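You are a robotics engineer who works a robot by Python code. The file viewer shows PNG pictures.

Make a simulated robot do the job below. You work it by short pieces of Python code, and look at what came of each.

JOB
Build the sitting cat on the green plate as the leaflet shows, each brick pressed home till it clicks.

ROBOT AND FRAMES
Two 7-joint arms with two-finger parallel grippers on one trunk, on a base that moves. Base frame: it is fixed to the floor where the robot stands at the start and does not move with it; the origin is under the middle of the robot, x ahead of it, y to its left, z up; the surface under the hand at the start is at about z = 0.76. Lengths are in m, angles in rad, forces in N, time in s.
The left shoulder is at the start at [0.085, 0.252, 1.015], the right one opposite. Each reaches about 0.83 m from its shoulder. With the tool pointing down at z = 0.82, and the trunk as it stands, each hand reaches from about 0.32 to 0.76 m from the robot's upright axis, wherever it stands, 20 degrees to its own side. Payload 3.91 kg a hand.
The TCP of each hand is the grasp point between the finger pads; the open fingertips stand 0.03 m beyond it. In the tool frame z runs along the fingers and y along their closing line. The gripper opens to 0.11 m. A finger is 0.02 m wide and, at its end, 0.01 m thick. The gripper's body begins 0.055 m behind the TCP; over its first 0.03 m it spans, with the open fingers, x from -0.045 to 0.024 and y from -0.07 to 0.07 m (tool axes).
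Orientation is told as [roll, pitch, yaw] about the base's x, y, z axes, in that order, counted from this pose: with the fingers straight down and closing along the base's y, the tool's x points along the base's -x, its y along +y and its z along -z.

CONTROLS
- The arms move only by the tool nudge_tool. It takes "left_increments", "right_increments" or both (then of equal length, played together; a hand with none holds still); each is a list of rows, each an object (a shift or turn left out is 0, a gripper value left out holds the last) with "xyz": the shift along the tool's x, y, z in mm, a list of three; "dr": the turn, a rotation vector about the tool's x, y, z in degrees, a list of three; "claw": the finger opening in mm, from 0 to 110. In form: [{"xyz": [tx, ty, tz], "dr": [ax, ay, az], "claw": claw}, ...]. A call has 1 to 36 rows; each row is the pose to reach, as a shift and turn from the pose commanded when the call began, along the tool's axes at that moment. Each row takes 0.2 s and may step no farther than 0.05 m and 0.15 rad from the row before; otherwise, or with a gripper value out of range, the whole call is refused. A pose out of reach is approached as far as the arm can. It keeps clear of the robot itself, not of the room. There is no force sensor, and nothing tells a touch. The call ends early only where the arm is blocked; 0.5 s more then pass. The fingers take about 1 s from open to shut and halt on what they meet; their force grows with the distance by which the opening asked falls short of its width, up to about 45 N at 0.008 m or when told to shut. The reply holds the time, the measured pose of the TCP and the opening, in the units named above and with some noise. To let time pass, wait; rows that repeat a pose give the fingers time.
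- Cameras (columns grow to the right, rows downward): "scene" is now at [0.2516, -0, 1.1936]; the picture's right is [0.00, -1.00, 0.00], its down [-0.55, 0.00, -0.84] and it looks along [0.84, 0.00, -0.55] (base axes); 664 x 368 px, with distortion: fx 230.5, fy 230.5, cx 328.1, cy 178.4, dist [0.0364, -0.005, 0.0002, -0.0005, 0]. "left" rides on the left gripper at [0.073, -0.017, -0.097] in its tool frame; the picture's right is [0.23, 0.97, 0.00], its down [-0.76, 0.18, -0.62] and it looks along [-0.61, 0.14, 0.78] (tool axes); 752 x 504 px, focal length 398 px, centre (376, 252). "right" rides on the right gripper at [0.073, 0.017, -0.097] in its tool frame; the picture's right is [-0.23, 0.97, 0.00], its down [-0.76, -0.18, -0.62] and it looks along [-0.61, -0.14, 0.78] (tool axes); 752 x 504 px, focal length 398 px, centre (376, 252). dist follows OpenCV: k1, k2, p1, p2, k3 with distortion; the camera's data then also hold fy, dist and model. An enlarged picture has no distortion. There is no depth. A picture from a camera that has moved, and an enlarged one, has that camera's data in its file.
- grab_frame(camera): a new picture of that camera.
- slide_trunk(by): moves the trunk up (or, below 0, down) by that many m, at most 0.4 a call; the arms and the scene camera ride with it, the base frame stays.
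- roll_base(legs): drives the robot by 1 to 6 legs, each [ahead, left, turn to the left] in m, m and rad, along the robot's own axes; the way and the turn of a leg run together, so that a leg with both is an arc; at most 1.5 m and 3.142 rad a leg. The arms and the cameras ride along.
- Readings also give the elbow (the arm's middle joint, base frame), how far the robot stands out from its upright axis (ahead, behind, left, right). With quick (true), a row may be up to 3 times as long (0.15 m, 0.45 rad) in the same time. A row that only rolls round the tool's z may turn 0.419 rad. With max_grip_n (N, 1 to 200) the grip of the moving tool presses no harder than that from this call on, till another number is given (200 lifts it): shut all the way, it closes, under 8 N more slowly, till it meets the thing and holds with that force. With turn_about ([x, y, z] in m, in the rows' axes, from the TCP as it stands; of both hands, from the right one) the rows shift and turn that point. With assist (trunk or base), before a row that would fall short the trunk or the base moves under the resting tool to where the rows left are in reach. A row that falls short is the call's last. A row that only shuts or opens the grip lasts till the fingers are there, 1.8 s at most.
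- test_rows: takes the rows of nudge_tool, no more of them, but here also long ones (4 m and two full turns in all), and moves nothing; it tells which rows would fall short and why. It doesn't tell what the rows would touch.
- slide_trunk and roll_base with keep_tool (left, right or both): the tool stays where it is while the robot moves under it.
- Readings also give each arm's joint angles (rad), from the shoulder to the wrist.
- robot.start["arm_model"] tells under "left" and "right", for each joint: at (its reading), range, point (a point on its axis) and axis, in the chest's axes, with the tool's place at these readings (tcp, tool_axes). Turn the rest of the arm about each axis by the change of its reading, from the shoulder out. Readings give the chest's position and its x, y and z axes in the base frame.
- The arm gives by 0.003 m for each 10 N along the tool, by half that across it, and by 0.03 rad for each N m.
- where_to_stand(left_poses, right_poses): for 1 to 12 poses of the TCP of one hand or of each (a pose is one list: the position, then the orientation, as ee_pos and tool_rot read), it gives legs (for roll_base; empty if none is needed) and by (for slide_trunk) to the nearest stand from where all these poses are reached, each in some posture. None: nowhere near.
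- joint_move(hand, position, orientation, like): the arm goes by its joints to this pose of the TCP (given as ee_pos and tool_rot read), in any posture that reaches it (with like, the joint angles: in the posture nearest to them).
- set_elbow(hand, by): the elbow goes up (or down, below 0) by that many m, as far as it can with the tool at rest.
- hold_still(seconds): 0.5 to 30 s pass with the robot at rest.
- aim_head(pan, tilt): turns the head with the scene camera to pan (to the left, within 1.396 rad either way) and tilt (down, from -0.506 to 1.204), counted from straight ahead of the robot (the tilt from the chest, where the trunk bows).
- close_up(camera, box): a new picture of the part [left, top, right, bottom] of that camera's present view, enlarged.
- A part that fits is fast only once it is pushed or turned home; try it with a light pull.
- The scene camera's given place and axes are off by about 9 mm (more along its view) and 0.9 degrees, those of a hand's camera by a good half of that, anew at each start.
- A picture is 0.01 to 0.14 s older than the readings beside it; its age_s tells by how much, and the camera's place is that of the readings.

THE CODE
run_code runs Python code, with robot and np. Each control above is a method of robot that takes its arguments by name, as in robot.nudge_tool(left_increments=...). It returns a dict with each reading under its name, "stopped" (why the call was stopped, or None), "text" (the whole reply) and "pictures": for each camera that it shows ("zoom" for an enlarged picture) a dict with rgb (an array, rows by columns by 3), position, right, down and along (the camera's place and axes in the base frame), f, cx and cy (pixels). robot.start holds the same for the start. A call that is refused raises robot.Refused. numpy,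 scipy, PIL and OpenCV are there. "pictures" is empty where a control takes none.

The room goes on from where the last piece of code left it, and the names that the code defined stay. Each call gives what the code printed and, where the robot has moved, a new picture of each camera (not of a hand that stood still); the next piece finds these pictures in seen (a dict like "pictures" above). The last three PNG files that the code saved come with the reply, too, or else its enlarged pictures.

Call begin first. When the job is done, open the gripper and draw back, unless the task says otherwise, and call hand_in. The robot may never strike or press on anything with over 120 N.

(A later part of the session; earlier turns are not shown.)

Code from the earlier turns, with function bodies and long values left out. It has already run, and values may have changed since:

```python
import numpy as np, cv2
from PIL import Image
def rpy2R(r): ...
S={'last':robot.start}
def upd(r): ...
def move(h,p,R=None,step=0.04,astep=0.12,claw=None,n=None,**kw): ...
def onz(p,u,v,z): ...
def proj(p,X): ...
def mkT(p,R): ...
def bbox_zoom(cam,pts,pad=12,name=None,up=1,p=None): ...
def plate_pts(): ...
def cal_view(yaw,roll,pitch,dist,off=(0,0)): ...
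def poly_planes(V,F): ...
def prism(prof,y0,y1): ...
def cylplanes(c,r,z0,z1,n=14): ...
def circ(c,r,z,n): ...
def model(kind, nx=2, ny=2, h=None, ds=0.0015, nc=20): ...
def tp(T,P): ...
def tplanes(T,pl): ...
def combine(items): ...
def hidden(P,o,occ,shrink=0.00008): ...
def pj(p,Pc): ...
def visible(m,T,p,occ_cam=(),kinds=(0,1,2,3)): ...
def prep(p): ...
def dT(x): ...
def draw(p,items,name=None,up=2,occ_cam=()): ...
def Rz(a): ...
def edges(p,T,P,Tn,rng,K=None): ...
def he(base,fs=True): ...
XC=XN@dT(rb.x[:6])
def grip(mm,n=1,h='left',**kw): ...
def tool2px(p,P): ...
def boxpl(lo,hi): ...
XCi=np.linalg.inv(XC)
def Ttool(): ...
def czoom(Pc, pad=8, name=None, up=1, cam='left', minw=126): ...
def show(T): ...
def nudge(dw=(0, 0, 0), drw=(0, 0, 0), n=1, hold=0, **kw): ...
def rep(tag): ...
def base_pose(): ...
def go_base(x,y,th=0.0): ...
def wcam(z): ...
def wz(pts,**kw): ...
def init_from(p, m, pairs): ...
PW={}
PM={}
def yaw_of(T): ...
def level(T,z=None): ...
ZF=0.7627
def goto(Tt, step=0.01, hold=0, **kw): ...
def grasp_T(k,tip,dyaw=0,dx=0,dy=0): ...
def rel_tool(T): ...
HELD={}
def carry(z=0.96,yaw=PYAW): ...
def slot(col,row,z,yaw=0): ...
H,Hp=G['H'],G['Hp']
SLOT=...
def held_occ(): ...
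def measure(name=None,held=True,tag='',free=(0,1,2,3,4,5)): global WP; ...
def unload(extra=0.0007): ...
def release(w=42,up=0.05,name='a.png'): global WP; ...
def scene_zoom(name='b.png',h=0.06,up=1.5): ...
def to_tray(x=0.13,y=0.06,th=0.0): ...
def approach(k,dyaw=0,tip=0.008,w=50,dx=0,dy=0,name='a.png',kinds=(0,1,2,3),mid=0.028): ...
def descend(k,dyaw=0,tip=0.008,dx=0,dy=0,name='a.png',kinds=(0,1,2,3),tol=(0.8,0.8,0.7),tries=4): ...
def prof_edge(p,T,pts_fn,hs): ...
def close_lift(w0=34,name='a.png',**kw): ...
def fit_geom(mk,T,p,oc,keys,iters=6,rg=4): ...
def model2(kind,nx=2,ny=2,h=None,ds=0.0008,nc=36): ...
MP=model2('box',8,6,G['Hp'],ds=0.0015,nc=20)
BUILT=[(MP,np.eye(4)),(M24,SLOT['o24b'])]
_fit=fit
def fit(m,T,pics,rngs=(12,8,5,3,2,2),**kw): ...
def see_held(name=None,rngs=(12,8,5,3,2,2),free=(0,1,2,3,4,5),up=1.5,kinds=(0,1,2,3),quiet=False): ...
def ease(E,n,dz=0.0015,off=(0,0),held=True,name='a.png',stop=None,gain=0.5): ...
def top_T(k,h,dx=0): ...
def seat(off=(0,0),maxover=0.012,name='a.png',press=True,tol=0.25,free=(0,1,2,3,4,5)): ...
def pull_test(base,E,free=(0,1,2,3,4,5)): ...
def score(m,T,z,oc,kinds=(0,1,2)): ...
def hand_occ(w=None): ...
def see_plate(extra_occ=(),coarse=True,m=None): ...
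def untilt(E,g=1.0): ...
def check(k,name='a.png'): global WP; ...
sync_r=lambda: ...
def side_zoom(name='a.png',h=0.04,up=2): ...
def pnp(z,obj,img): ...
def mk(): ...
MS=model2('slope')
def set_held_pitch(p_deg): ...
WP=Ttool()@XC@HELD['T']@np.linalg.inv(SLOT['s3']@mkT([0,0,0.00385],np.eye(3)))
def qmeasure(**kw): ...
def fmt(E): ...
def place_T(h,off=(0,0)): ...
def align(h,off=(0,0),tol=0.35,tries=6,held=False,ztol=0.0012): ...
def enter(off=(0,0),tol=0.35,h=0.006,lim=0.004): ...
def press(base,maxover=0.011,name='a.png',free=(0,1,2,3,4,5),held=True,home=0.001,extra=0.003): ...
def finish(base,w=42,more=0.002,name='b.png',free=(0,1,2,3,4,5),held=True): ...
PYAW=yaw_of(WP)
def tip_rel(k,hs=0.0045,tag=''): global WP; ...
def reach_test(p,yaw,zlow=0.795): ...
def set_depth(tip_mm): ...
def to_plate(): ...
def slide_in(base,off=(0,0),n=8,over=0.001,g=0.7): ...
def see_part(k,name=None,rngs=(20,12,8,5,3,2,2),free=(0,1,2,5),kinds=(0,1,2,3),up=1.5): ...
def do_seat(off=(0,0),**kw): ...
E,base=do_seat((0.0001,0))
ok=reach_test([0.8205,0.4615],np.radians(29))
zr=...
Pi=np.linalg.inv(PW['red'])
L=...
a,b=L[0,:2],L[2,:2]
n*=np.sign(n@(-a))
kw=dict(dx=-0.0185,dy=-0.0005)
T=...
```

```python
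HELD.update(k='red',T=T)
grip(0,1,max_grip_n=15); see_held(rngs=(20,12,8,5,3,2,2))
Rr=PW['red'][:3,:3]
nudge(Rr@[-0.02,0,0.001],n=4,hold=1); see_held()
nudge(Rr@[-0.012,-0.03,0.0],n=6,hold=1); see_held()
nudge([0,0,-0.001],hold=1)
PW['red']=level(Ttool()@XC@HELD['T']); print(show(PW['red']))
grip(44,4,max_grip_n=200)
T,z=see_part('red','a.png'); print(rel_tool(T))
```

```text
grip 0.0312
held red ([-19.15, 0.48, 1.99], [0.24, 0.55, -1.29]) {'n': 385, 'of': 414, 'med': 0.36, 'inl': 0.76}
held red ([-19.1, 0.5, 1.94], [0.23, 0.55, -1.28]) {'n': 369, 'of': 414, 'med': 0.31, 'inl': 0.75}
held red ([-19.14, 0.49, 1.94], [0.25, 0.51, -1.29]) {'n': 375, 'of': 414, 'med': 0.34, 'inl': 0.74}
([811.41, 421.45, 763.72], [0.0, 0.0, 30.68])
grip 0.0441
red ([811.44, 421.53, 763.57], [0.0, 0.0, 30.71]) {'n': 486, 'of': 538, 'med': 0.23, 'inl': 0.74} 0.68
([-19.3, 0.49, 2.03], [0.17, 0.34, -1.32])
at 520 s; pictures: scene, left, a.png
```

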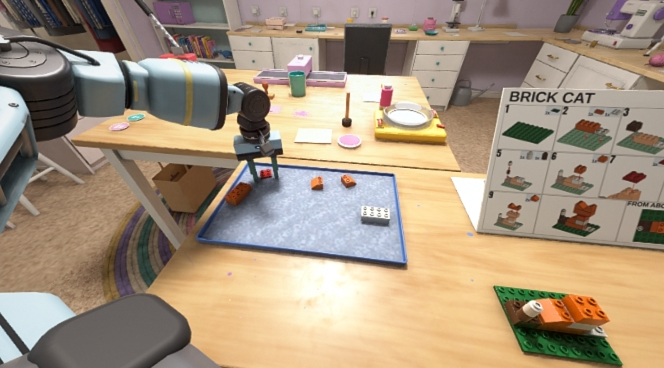

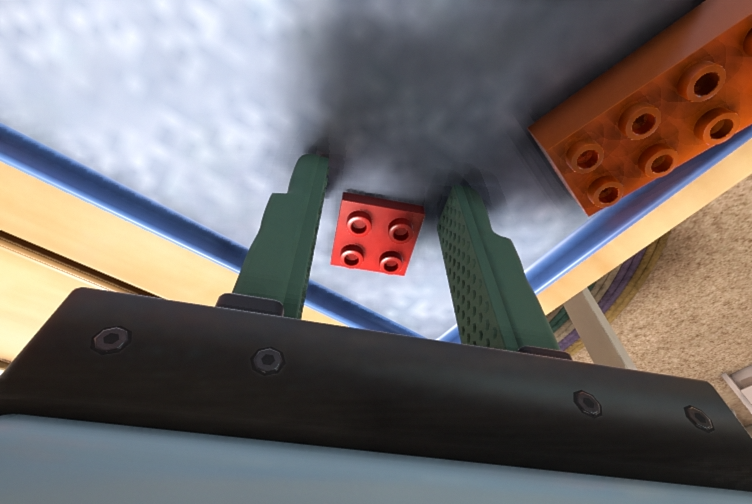

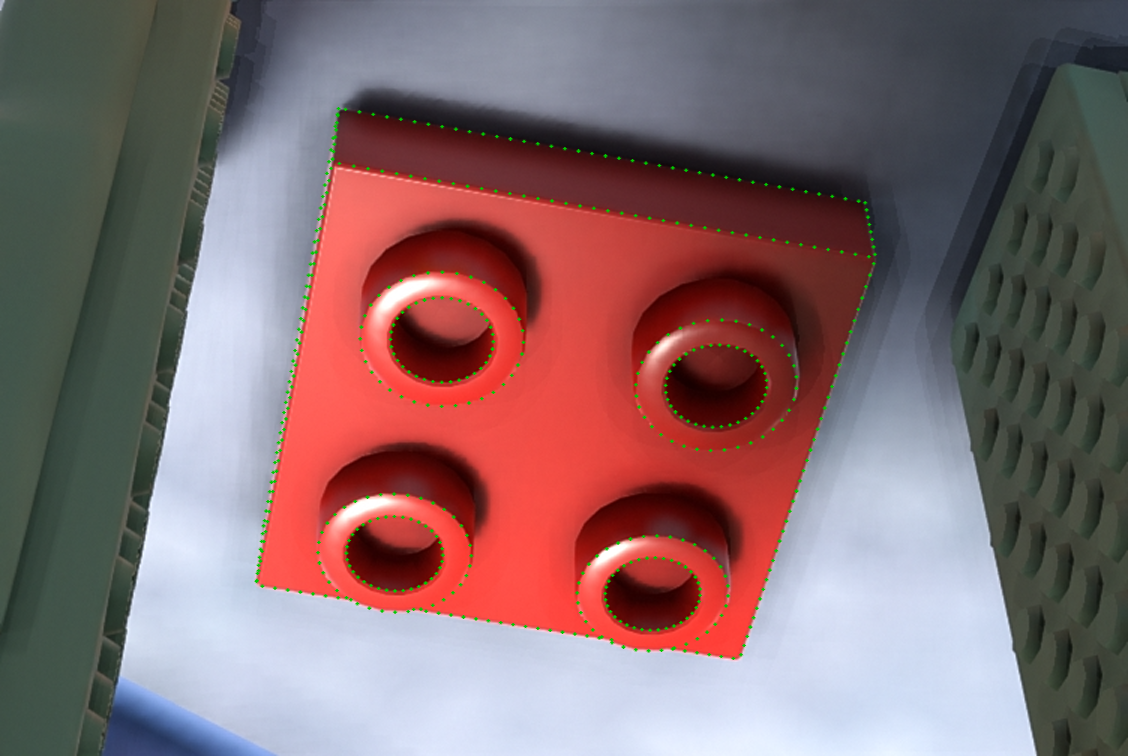

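```python
grip(41,3)
goto(grasp_T('red',0.006,dx=-0.009),step=0.006,hold=1); T,z=see_part('red')
T=descend('red',tip=0.0014,tol=(1.2,1.3,0.7),tries=3,name=None)
close_lift(name='b.png'); assert HELD['info']['inl']>0.55
to_plate()
goto(place_T(0.035),step=0.03,hold=1); E=measure(); assert S['pinfo']['inl']>0.7
E=align(0.014,tol=0.9,tries=2)
E,base=do_seat((0.0001,0))
```

```text
grip 0.041
red ([811.67, 420.53, 764.0], [0.0, 0.0, 30.69]) {'n': 482, 'of': 546, 'med': 0.23, 'inl': 0.77} 0.65
red ([810.62, 418.98, 763.01], [0.0, 0.0, 30.77]) {'n': 477, 'of': 546, 'med': 0.28, 'inl': 0.74} 0.65
([-0.7, -0.95, 5.29], [-0.06, -0.29, -0.12])
red ([810.44, 420.63, 764.06], [0.0, 0.0, 30.78]) {'n': 490, 'of': 546, 'med': 0.25, 'inl': 0.75} 0.66
([-0.03, 0.21, 1.24], [0.0, 0.06, -0.07])
grip 0.0339
grip 0.0305
held red ([0.07, 0.38, 1.12], [0.23, 0.14, -0.01]) {'n': 395, 'of': 445, 'med': 0.24, 'inl': 0.72}
held red ([-0.03, 0.38, 1.35], [0.11, 0.24, -0.04]) {'n': 383, 'of': 444, 'med': 0.21, 'inl': 0.75}
width 0.0305
left at [0.8101 0.4198 0.9312] rpy [0.0, 0.001, 0.536] err mm [-1.1 -2.   1.2] grip 0.0305
left at [0.6305 0.3111 0.9607] rpy [0.002, 0.001, -1.7] err mm [ 0.8 -0.7  0.7] grip 0.0305
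base [0.1274, 0.1014, -0.002] hand [0.5791, 0.4062, 0.9606] [0.0, 0.002, -1.446] t 533.4
base [0.1177, -0.5272, 0.012] hand [0.5643, -0.2091, 0.9609] [0.0, 0.003, -1.428] t 539.4
 err [-0.28, 0.63, 34.88] [0.01, -0.09, 0.16] | inhand [0.03, 0.42, 1.2] [0.07, 0.09, -0.04] | inl 0.9 | cmd-read z 0.7 plate [ 576.1 -190.9] -82.39
align (-0.90 0.17 14.02|-0.1 -0.0 0.1) (-0.51 0.44 14.12|-0.1 -0.1 0.1)
align (0.78 0.19 6.69|-0.0 -0.0 0.1) (0.60 0.05 5.61|-0.0 -0.1 0.1) (-0.29 -0.55 5.57|-0.1 -0.1 0.1) (-0.24 -0.54 5.62|-0.0 -0.1 0.1) (0.04 0.34 6.25|-0.1 -0.0 0.1)
enter (-0.10 0.40 5.26|-0.1 -0.1 0.1)o0.0 (0.41 -0.44 4.27|-0.0 -0.0 0.1)o0.0 (0.10 -0.15 3.78|-0.1 -0.0 0.1)o0.5 (0.11 -0.15 3.34|0.0 -0.0 0.1)o1.1
press (0.10 -0.15 3.33|0.1 -0.0 0.1)o2.6 (0.14 -0.11 2.96|0.1 0.0 0.1)o3.7 (0.16 -0.14 2.70|0.3 0.1 0.1)o4.9 (0.26 -0.07 0.02|0.3 0.1 0.1)o3.8
end err [0.3, -0.08, -0.06] [0.35, 0.1, 0.11] | inhand [-0.04, 0.43, 1.34] [-0.04, 0.15, -0.05] | inl 0.88 | cmd-read z -7.1 plate [ 575.3 -190.6] -82.28
at 552 s; pictures: scene, right, left, b.png, a.png
```

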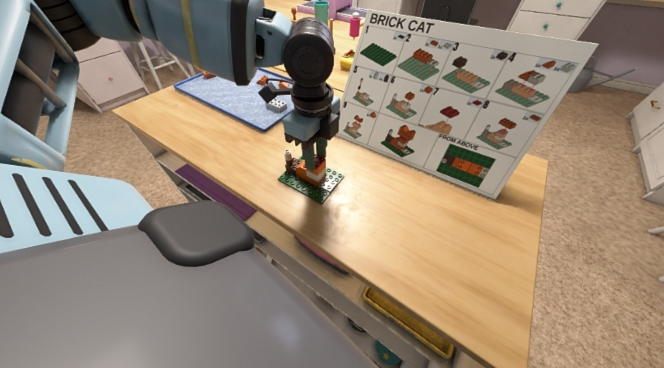

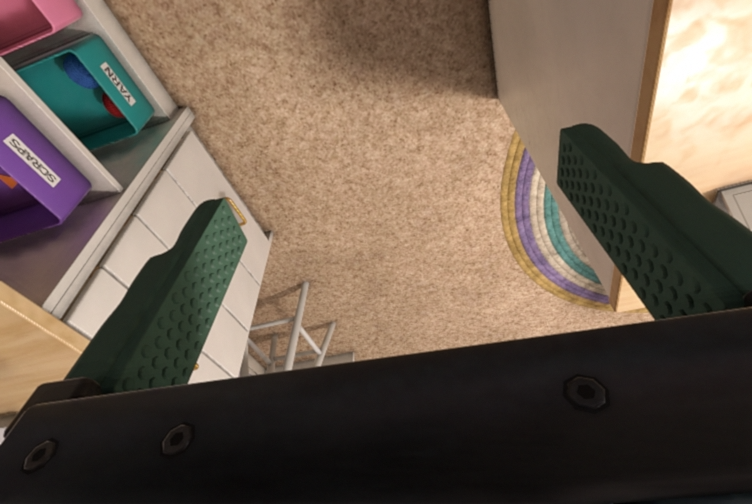

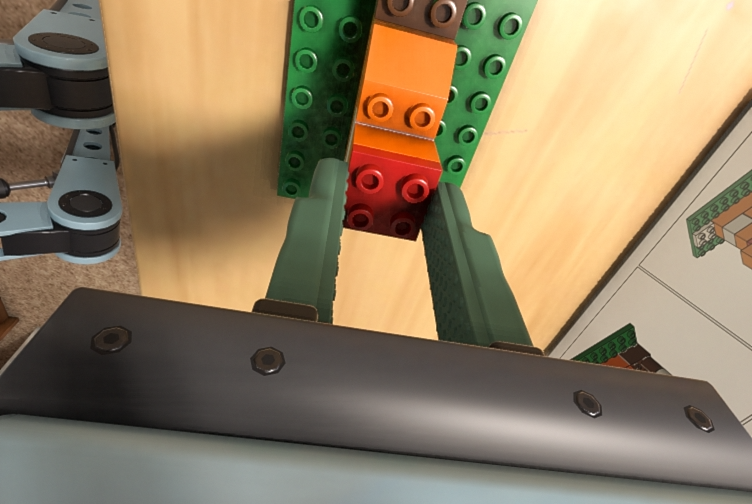

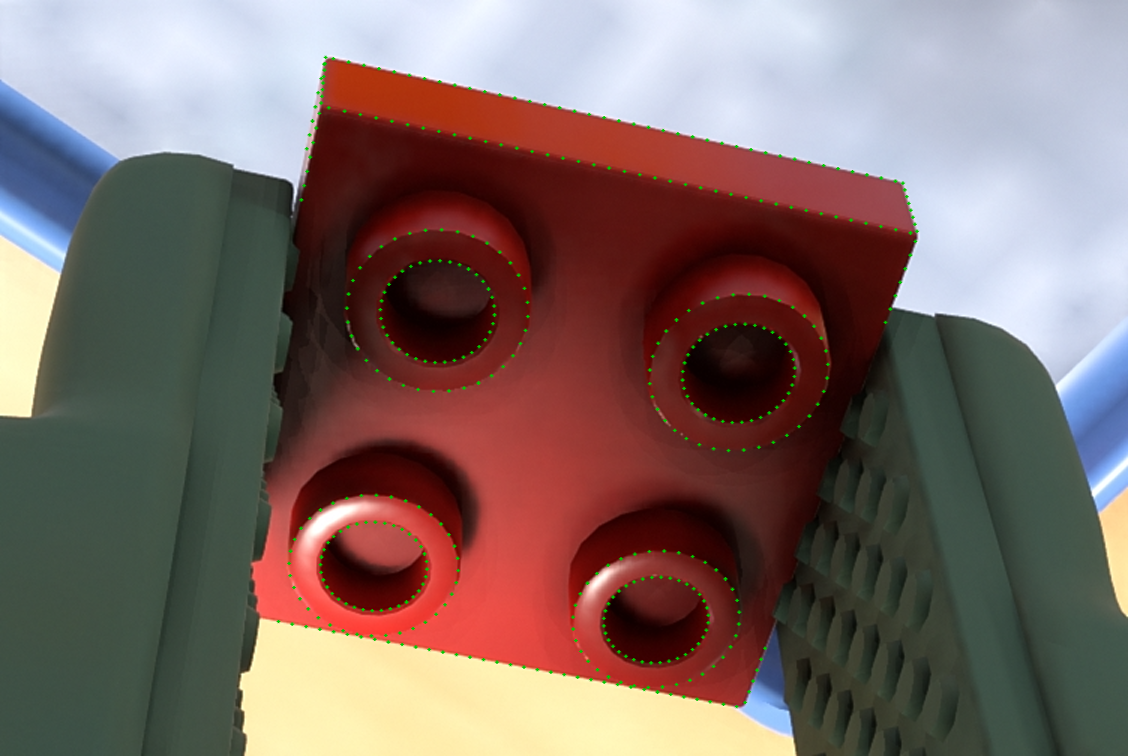

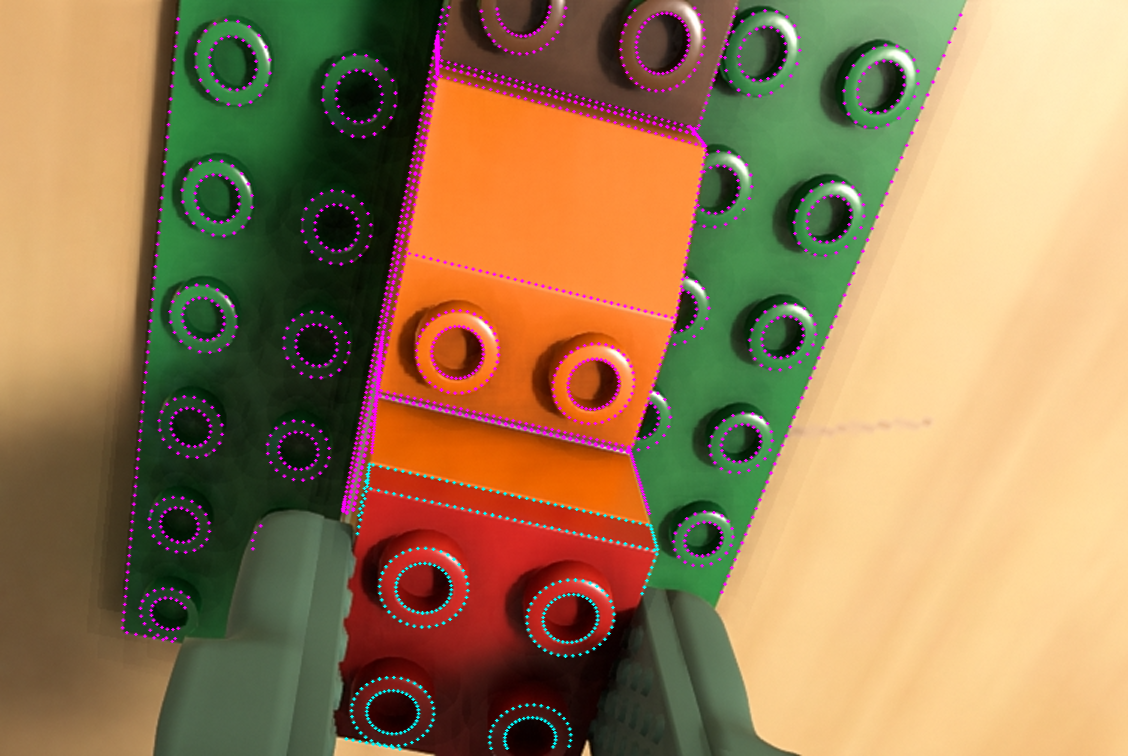

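```python
E=finish(base,more=0.003,name=None)
to_tray(0.125,0.12)
T=approach('o24a',w=44,mid=0.03)
```

```text
firm err [0.3, -0.09, -0.07] [0.38, 0.11, 0.1] | inhand [-0.03, 0.41, 1.34] [-0.01, 0.16, -0.04] | inl 0.89 | cmd-read z -10.1 plate [ 575.4 -190.5] -82.34
unloaded err [0.21, -0.07, 0.03] [0.29, 0.03, 0.1] | inhand [-0.03, 0.42, 1.31] [-0.01, 0.14, -0.05] | inl 0.89 | cmd-read z -1.3 plate [ 575.4 -190.8] -82.39
grip 0.0418
check red ([0.23, 0.02, -0.07], [0.83, 0.09, 0.22]) {'n': 537, 'of': 547, 'med': 0.32, 'inl': 0.84} plate ([575.98, -190.49, 760.04], [-0.14, 0.02, -82.4]) 0.91
left at [ 0.5782 -0.2072  0.9294] rpy [0.003, 0.004, -1.437] err mm [-1.6 -1.1 -0.6] grip 0.0418
left at [ 0.5625 -0.2113  0.9609] rpy [0.002, -0.001, -1.479] err mm [-0.6 -0.3  0.9] grip 0.0418
base [0.1308, 0.1138, -0.005] hand [0.5788, 0.4201, 0.9609] [0.001, 0.001, -1.496] t 563.8
left at [0.7153 0.4525 0.9198] rpy [0.0, 0.004, -0.105] err mm [ 0.2  2.6 -0.2] grip 0.0437
o24a ([714.12, 447.61, 762.7], [0.0, 0.0, -6.26]) {'n': 809, 'of': 1000, 'med': 0.59, 'inl': 0.61} 0.53
o24a ([713.49, 448.54, 764.24], [0.0, 0.0, -6.22]) {'n': 840, 'of': 999, 'med': 0.28, 'inl': 0.72} 0.67
([1.17, 2.3, 29.76], [0.06, 0.34, 0.03])
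at 570 s; pictures: scene, right, left, a.png
```

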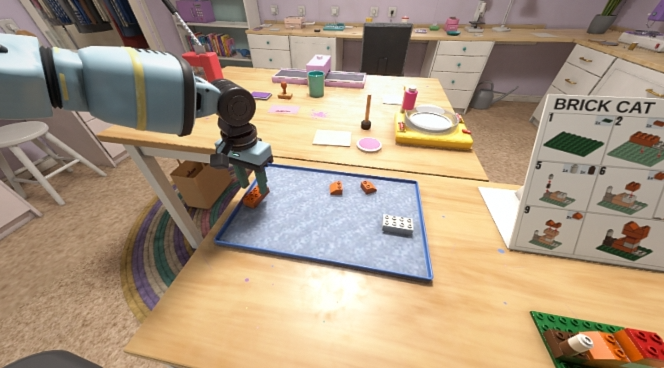

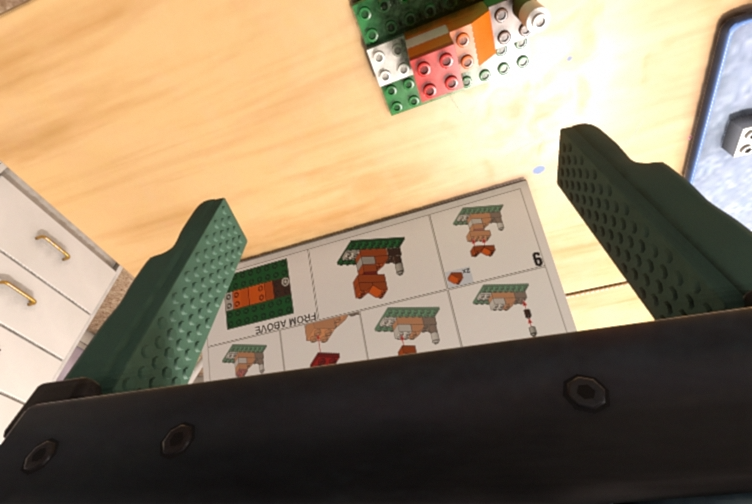

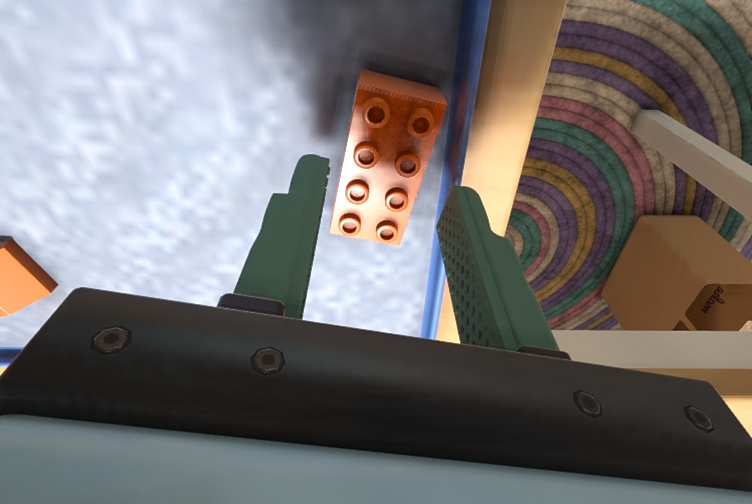

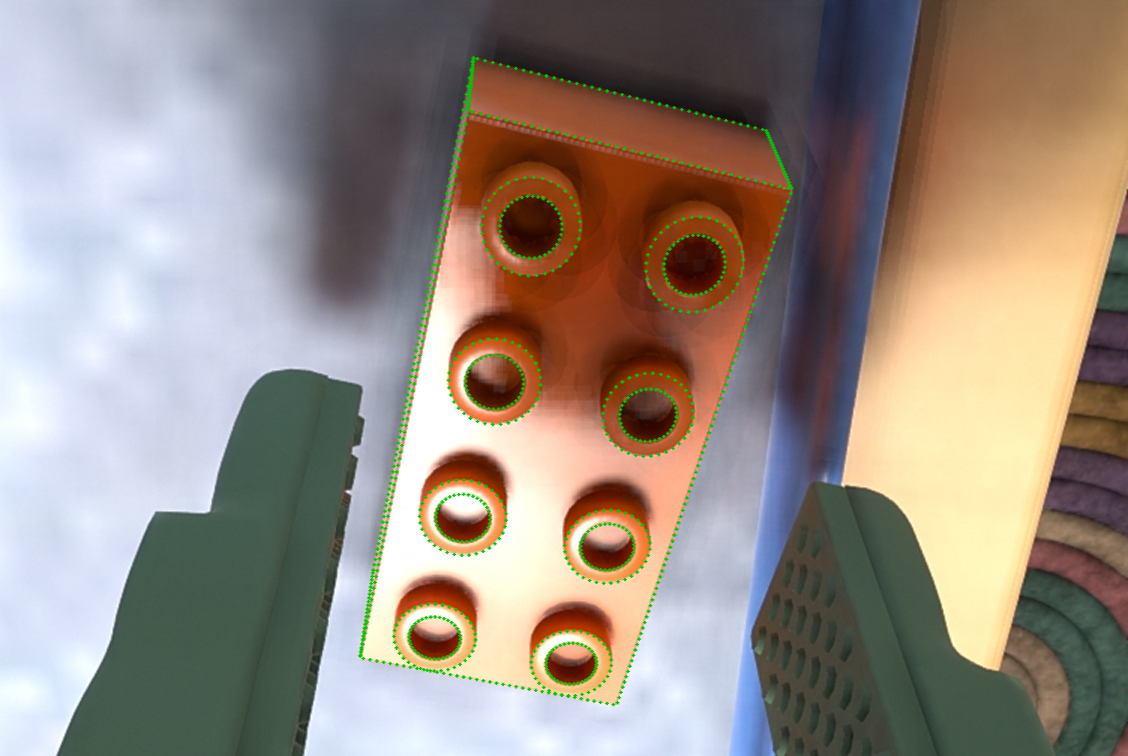

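```python
grip(39,3)
kw=dict(dx=0.010)
goto(grasp_T('o24a',0.026,**kw),hold=1); T,z=see_part('o24a'); print(rel_tool(T))
goto(grasp_T('o24a',0.0135,**kw),step=0.005,hold=1); T,z=see_part('o24a'); e=rel_tool(T); print(e)
assert 11<e[0][2]<15.5
HELD.update(k='o24a',T=T)
grip(0,1,max_grip_n=15); see_held(rngs=(20,12,8,5,3,2,2))
nudge([0,-0.03,0.001],n=6,hold=1); see_held()
nudge([0,0,-0.001],hold=1); PW['o24a']=level(Ttool()@XC@HELD['T'])
grip(44,4,max_grip_n=200)
T,z=see_part('o24a','b.png'); print(rel_tool(T))
T=descend('o24a',tip=0.005,tol=(1.0,1.3,1.2),tries=3,name=None)
close_lift(name='a.png')
```

```text
grip 0.0382
o24a ([714.6, 448.41, 763.5], [0.0, 0.0, -6.28]) {'n': 856, 'of': 999, 'med': 0.3, 'inl': 0.73} 0.68
([9.52, 0.33, 25.5], [0.34, -0.11, 0.1])
o24a ([715.31, 447.49, 763.65], [0.0, 0.0, -6.3]) {'n': 879, 'of': 999, 'med': 0.31, 'inl': 0.75} 0.69
([9.82, -0.62, 13.25], [-0.17, -0.29, 0.06])
grip 0.031
held o24a ([9.9, 0.6, 13.42], [-0.17, 0.01, 0.03]) {'n': 755, 'of': 871, 'med': 0.24, 'inl': 0.76}
held o24a ([9.88, 0.57, 13.45], [-0.12, 0.01, 0.02]) {'n': 748, 'of': 871, 'med': 0.26, 'inl': 0.76}
grip 0.0439
o24a ([714.44, 417.06, 764.97], [0.0, 0.0, -6.2]) {'n': 862, 'of': 999, 'med': 0.31, 'inl': 0.73} 0.68
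([9.85, 0.61, 13.83], [-0.29, 0.0, -0.05])
o24a ([715.62, 416.33, 764.4], [0.0, 0.0, -6.25]) {'n': 843, 'of': 991, 'med': 0.24, 'inl': 0.75} 0.69
([0.03, -0.53, 8.7], [-0.29, 0.0, 0.0])
o24a ([714.93, 417.2, 764.42], [0.0, 0.0, -6.24]) {'n': 847, 'of': 989, 'med': 0.27, 'inl': 0.78} 0.71
([-0.17, 0.29, 5.38], [0.23, 0.17, 0.05])
grip 0.0339
grip 0.0305
held o24a ([-0.18, 0.32, 4.94], [0.47, -0.17, 0.03]) {'n': 693, 'of': 823, 'med': 0.22, 'inl': 0.75}
held o24a ([-0.24, 0.3, 5.07], [0.47, -0.07, 0.02]) {'n': 690, 'of': 823, 'med': 0.23, 'inl': 0.76}
width 0.0305
at 582 s; pictures: scene, left, b.png, a.png
```

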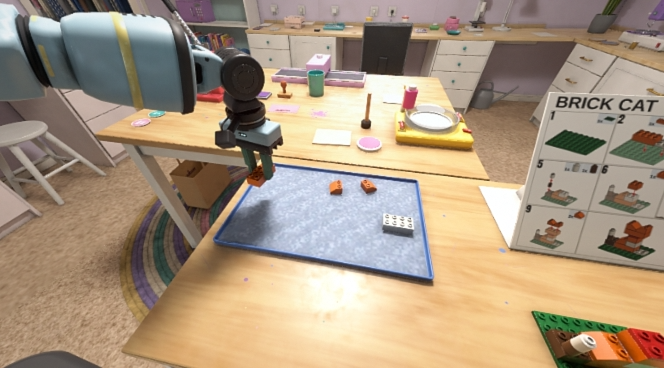

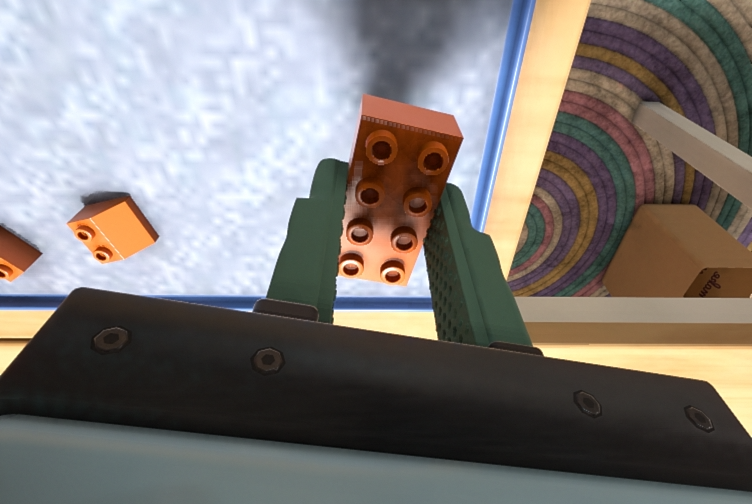

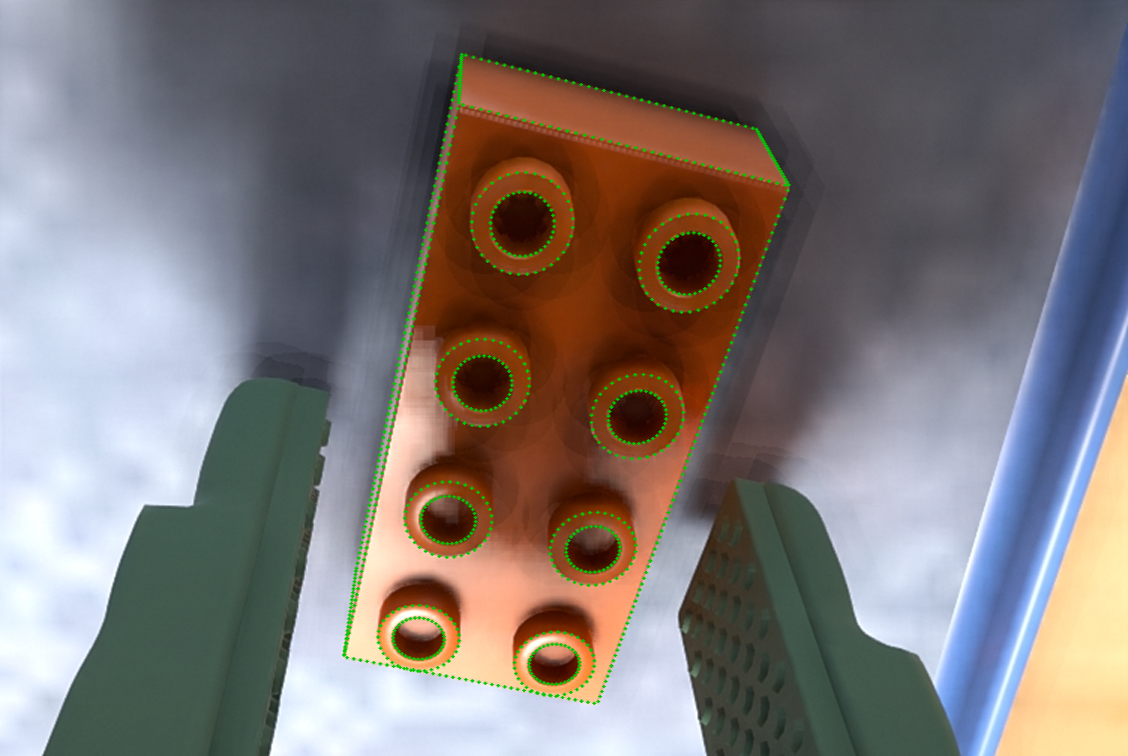

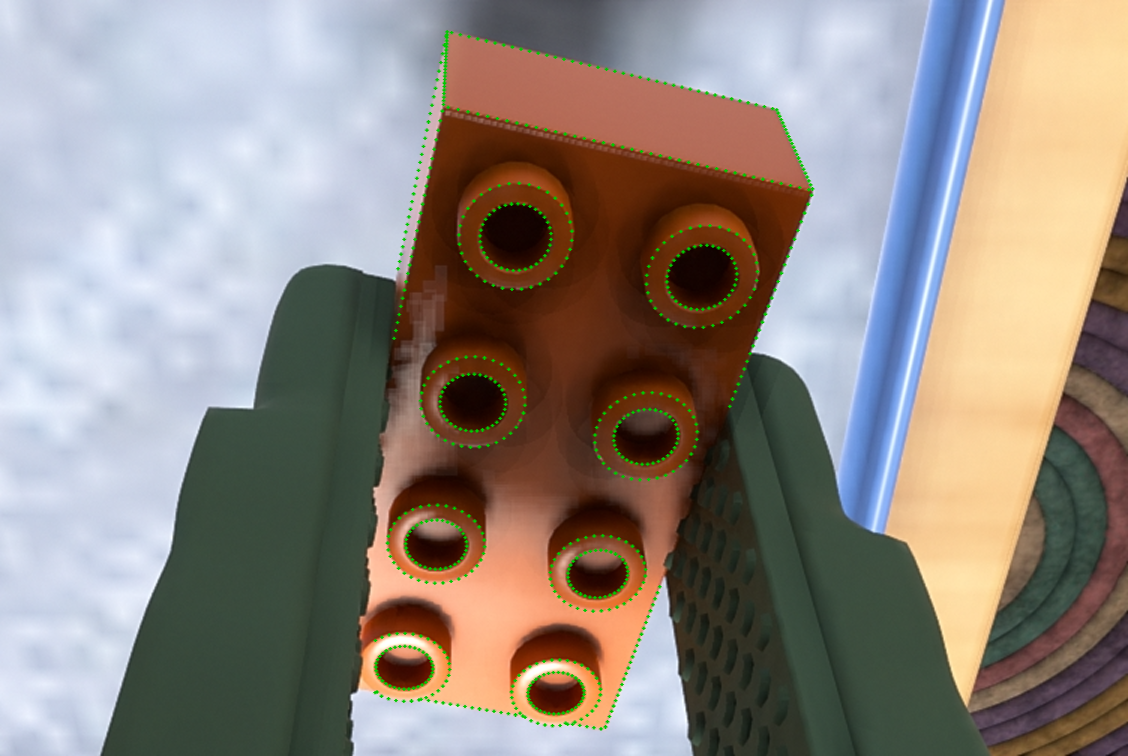

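```python
to_plate()
goto(place_T(0.035),step=0.03,hold=1); E=measure(); assert S['pinfo']['inl']>0.7
E=align(0.014,tol=0.9,tries=2)
E,base=do_seat((0.0002,0))
```

```text
left at [0.7146 0.4184 0.9305] rpy [0.006, -0.001, -0.109] err mm [0.3 1.6 0.5] grip 0.0305
left at [0.5818 0.4246 0.9598] rpy [0.005, -0.003, -1.445] err mm [ 0.6  1.2 -0.2] grip 0.0305
base [0.1102, -0.5173, -0.008] hand [0.5598, -0.2102, 0.9616] [0.004, -0.003, -1.447] t 592.1
 err [0.8, 0.54, 33.15] [0.07, 0.13, -0.14] | inhand [-0.16, 0.29, 5.06] [0.57, -0.06, 0.07] | inl 0.89 | cmd-read z 2.2 plate [ 576.5 -190.5] -82.26
align (0.09 -0.26 15.11|-0.1 0.1 -0.2)
align (-0.56 0.98 5.64|-0.1 0.1 -0.2) (0.11 0.11 6.62|0.0 0.1 -0.1)
enter (-0.79 -0.36 5.04|-0.1 0.2 -0.1)o-0.3 (0.03 0.16 4.09|-0.0 0.1 -0.1)o-0.2 (0.12 -0.32 3.52|-0.0 0.1 -0.0)o0.2 (0.14 -0.28 3.31|0.0 0.1 -0.0)o1.0
press (0.10 -0.27 3.13|0.3 0.2 -0.0)o2.3 (0.14 -0.22 2.98|0.3 0.2 -0.0)o3.6 (0.07 -0.25 1.32|0.4 0.1 -0.1)o3.5 (0.07 -0.23 0.25|0.4 0.1 -0.1)o3.9
end err [0.17, -0.13, 0.1] [0.18, 0.04, -0.04] | inhand [-0.16, 0.33, 5.04] [0.39, -0.09, 0.06] | inl 0.89 | cmd-read z -6.3 plate [ 577.1 -190.2] -82.36
at 603 s; pictures: scene, right, left, a.png
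```

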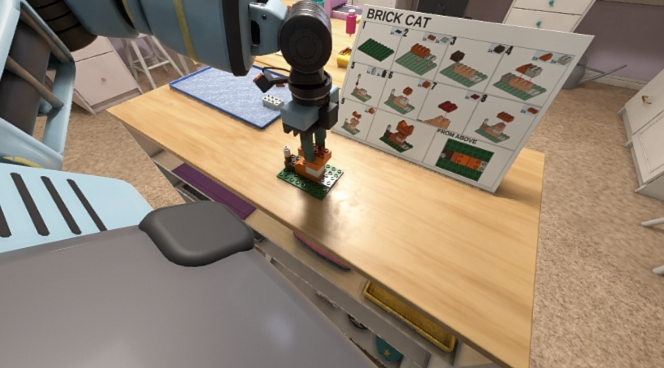

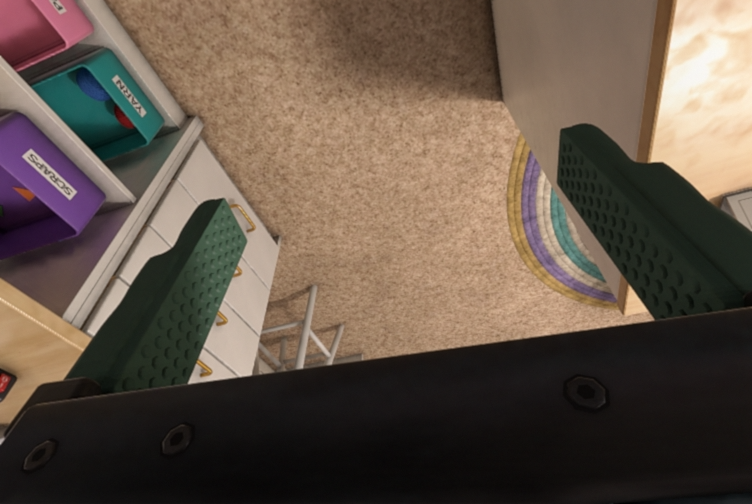

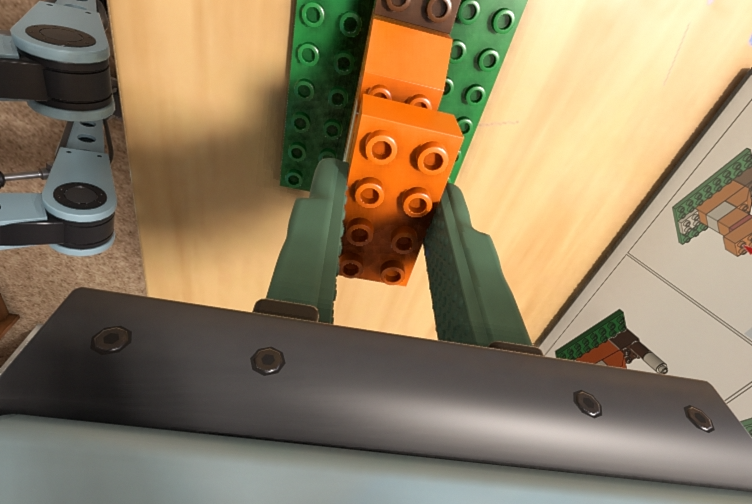

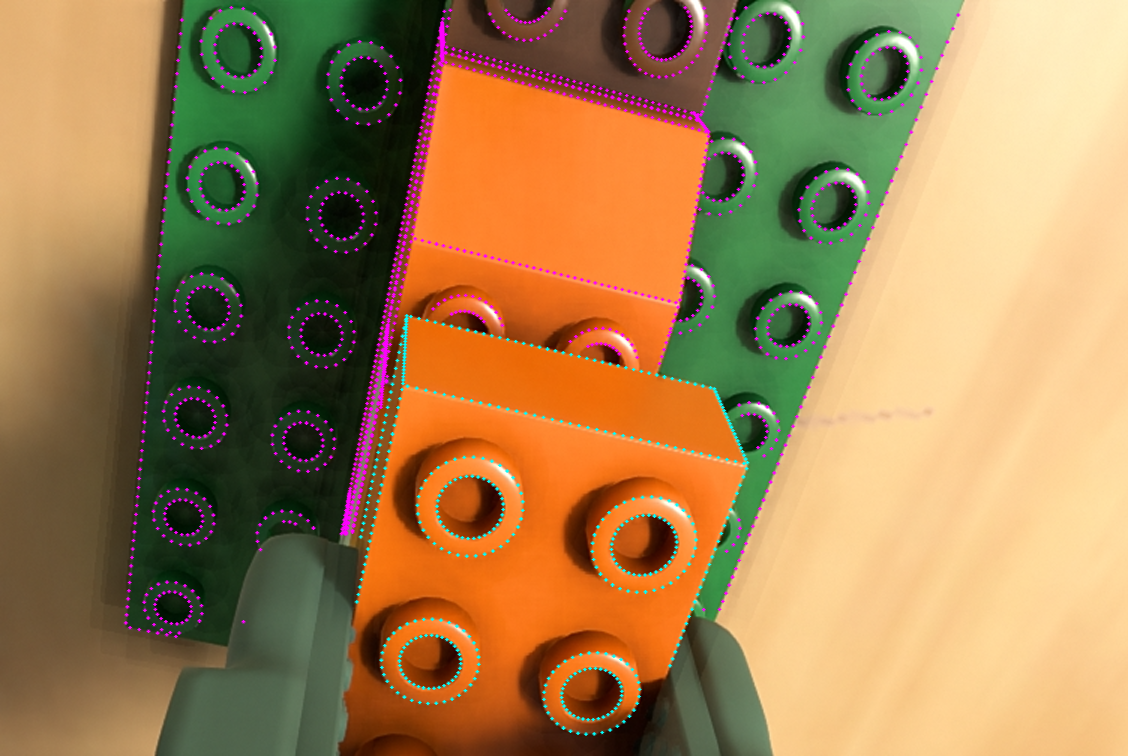

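```python
E=finish(base,more=0.004,name=None)
scene_zoom('b.png',h=0.11)
MS2=combine([(MS,mkT([0,0,0],Rz(np.pi)))]); MS2.update(kind='slope',h=MS['h'],a=MS['a'],b=MS['b'])
PM['s2']=MS2; PW['s2']=PW['s2']@mkT([0,0,0],Rz(np.pi)); SLOT['s2']=slot(3.5,2.5,2*Hp+4*H); print(show(PW['s2']))
carry(z=0.98); go_base(0.13,-0.13,0.0); go_base(0.14,-0.13,-0.25); upd(robot.aim_head(pan=0.5,tilt=0.7))
if reach_test(PW['s2'][:2,3],yaw_of(PW['s2'])):
    T=approach('s2',w=43,mid=0.03); print(S['last']['left_joint angles'])
```

```text
firm err [0.18, -0.23, 0.02] [0.29, 0.04, -0.02] | inhand [-0.15, 0.33, 5.04] [0.4, -0.09, 0.06] | inl 0.89 | cmd-read z -10.3 plate [ 577.3 -190.1] -82.38
unloaded err [0.1, -0.19, 0.17] [0.19, -0.03, -0.05] | inhand [-0.15, 0.33, 5.03] [0.4, -0.09, 0.07] | inl 0.89 | cmd-read z -0.5 plate [ 577.4 -190.1] -82.36
grip 0.0423
check o24a ([-0.69, -0.42, 1.26], [-1.81, 0.02, -1.27]) {'n': 265, 'of': 999, 'med': 0.66, 'inl': 0.21} plate ([577.11, -190.44, 758.45], [-0.73, 0.11, -82.67]) 0.2
([834.68, 181.86, 762.7], [0.0, 0.0, -49.98])
left at [ 0.5791 -0.2057  0.9487] rpy [0.009, 0.0, -1.437] err mm [ 1.7 -0.  -1.3] grip 0.0423
left at [ 0.5641 -0.2114  0.9791] rpy [-0.001, 0.003, -1.481] err mm [ 1.6 -0.7 -0.9] grip 0.0423
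base [0.1258, -0.127, -0.008] hand [0.5827, 0.1783, 0.979] [-0.005, 0.002, -1.478] t 612.7
base [0.1399, -0.1318, -0.242] hand [0.657, 0.0564, 0.9797] [-0.001, 0.002, -1.721] t 614.2
every row is in reach
left at [0.8356 0.1828 0.9173] rpy [0.0, 0.001, -0.874] err mm [ 0.9  0.9 -2.7] grip 0.0423
s2 ([830.46, 182.79, 762.7], [0.0, 0.0, -50.03]) {'n': 446, 'of': 479, 'med': 0.51, 'inl': 0.78} 0.63
s2 ([830.12, 183.06, 764.19], [0.0, 0.0, -50.08]) {'n': 457, 'of': 479, 'med': 0.37, 'inl': 0.8} 0.73
([0.27, 1.32, 30.41], [-0.11, 0.11, 0.0])
[-0.534, 2.208, 0.888, 1.26, 1.916, -1.337, -0.428]
at 620 s; pictures: scene, right, left, b.png, a.png
```

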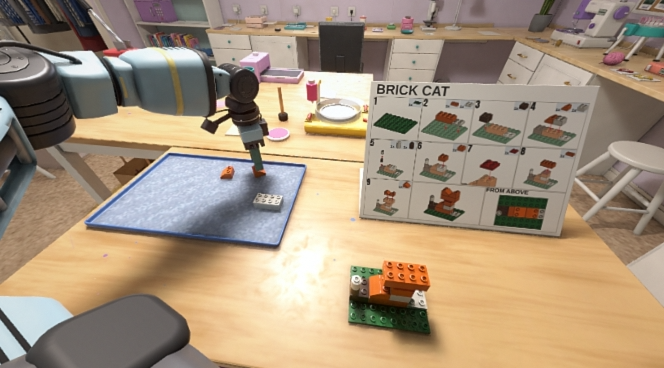

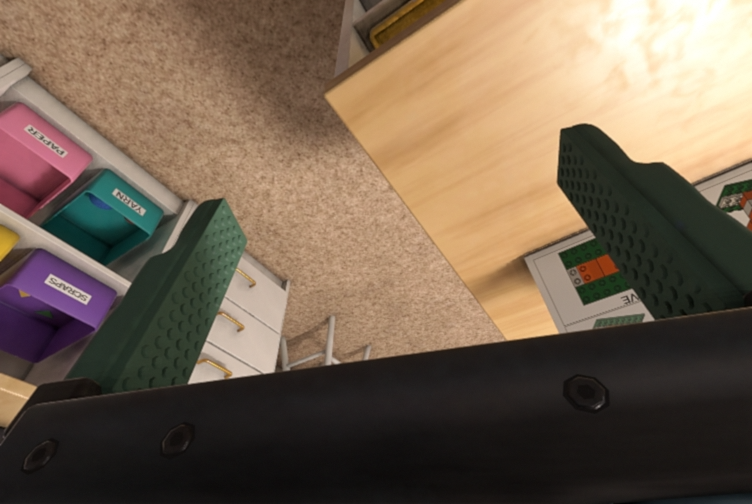

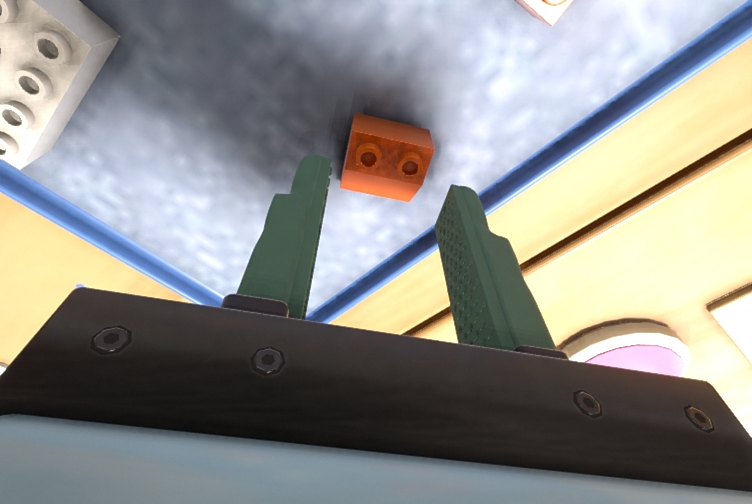

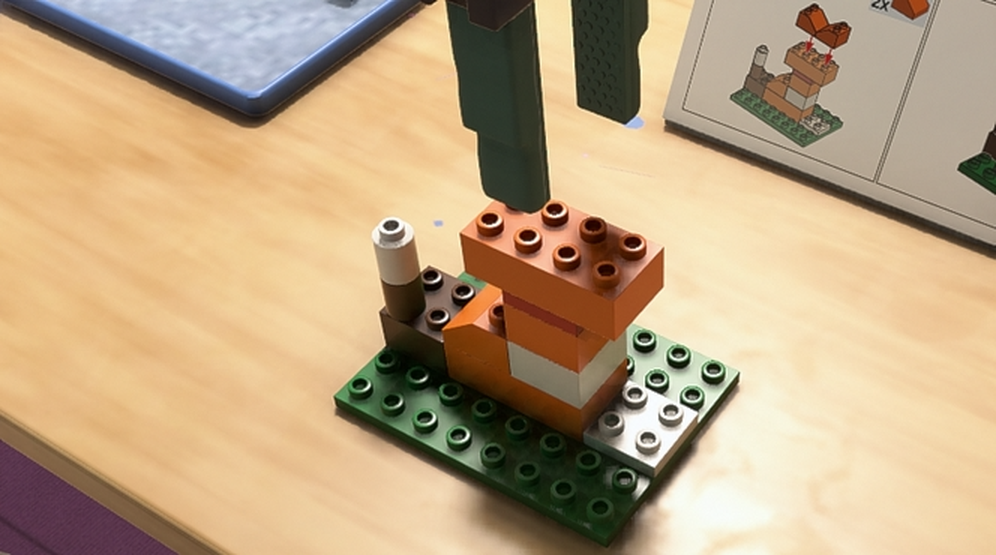

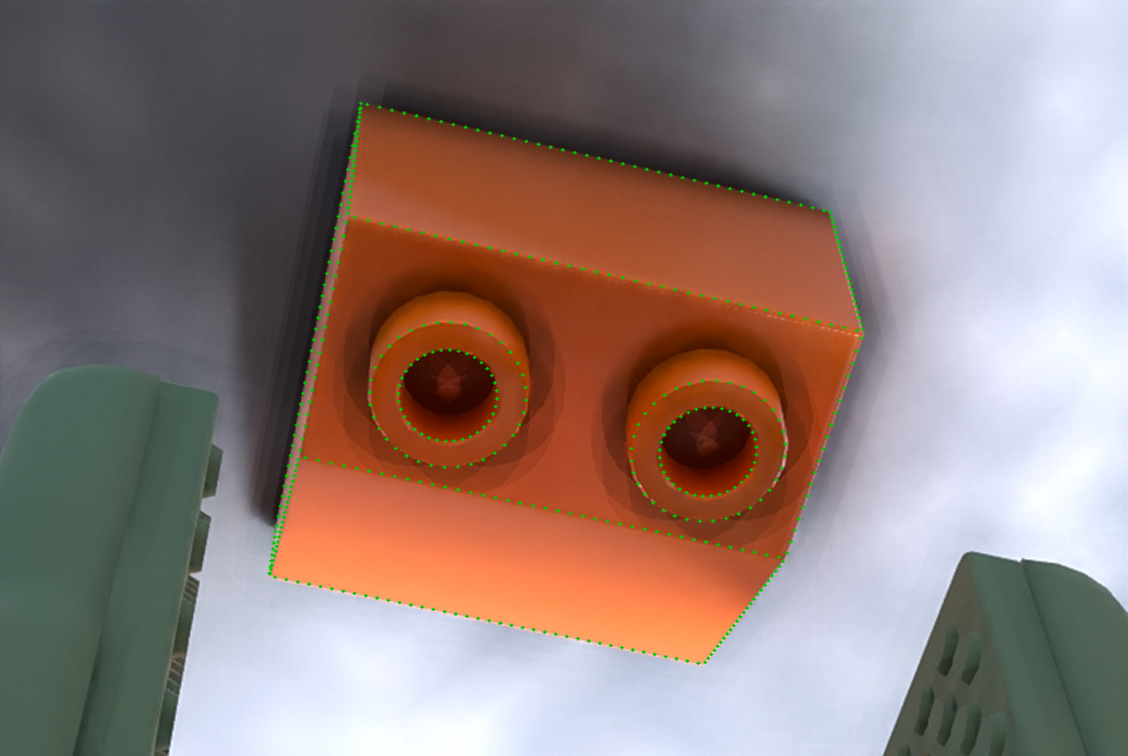

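```python
T=descend('s2',tip=0.0035,dx=0.0015,tol=(1.0,1.2,1.0),tries=3,name=None); PRE=rel_tool(T)
close_lift(name=None); assert HELD['info']['inl']>0.55
def refind(name=None):
    global WP
    W0=level(WP,0.760); best=None
    T0=XCi@np.linalg.inv(Ttool())@W0; z=czoom(tp(T0,MP['P'][::7]),pad=20)
    oc=hand_occ()+(held_occ() if 'k' in HELD else [])+[tplanes(T0,x+np.array([0,0,0,0.002])) for x in combine(BUILT[1:])['occ']]
    P,Tn,K=visible(MP,T0,z,oc,(0,1,2)); mm=dict(P=P[::2],T=Tn[::2],K=K[::2],occ=[])
    for dx in (0,-.003,.003,-.006,.006):
        for dy in (0,-.003,.003,-.006,.006):
            T,_,_=_fit(mm,T0@mkT([dx,dy,0],np.eye(3)),[z],rngs=(14,8,4),free=(0,1,5)); T,_,_=_fit(mm,T,[z],rngs=(4,3)); s=score(mm,T,z,())
            if best is None or s>best[0]: best=(s,T)
    WP=Ttool()@XC@best[1]; print('refind',round(best[0],2),show(WP))
    if name: draw(z,[(combine(BUILT),best[1],(255,0,255))],name,up=1.5,occ_cam=hand_occ()+(held_occ() if 'k' in HELD else []))
def to_plate():
    b=base_pose(); carry(z=0.98,yaw=PYAW+b[2])
    if abs(b[2])>0.1: go_base(0.125,b[1]-0.03,0.0)
    go_base(0.11,-0.52,0.0); upd(robot.aim_head(pan=0.7,tilt=0.85))
to_plate()
WP=level(WP,0.760)
goto(place_T(0.035),step=0.03,hold=1); refind('a.png'); E=measure()
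```

```text
s2 ([830.16, 182.39, 765.04], [0.0, 0.0, -50.25]) {'n': 451, 'of': 479, 'med': 0.43, 'inl': 0.78} 0.69
([0.39, -1.7, 6.96], [0.17, -0.11, 0.29])
s2 ([829.66, 181.68, 764.27], [0.0, 0.0, -50.28]) {'n': 454, 'of': 479, 'med': 0.43, 'inl': 0.77} 0.71
([1.67, -0.16, 4.43], [0.29, -0.11, 0.32])
grip 0.0343
grip 0.0306
held s2 ([1.73, 0.39, 4.22], [0.34, 0.05, -0.06]) {'n': 352, 'of': 373, 'med': 0.4, 'inl': 0.76}
held s2 ([1.69, 0.4, 4.29], [0.24, 0.1, -0.12]) {'n': 357, 'of': 373, 'med': 0.35, 'inl': 0.75}
width 0.0306
left at [0.8313 0.1793 0.9483] rpy [0.003, -0.001, -0.88] err mm [-0.  -0.6 -1.7] grip 0.0306
left at [0.6531 0.0593 0.9789] rpy [0.0, 0.006, -1.693] err mm [ 0.9  0.9 -1.1] grip 0.0306
base [0.1304, -0.1614, 0.006] hand [0.5781, 0.1504, 0.979] [-0.001, 0.003, -1.442] t 629.6
base [0.111, -0.524, 0.003] hand [0.5592, -0.2114, 0.9787] [0.001, 0.005, -1.443] t 633.7
refind 0.85 ([572.24, -190.36, 760.55], [-0.01, 0.14, -82.55])
 err [0.19, 2.91, 34.86] [-0.49, 0.06, -0.2] | inhand [1.71, 0.39, 4.28] [0.43, 0.09, 0.07] | inl 0.92 | cmd-read z -0.4 plate [ 572.3 -190.4] -82.55
at 636 s; pictures: scene, right, left, a.png
```

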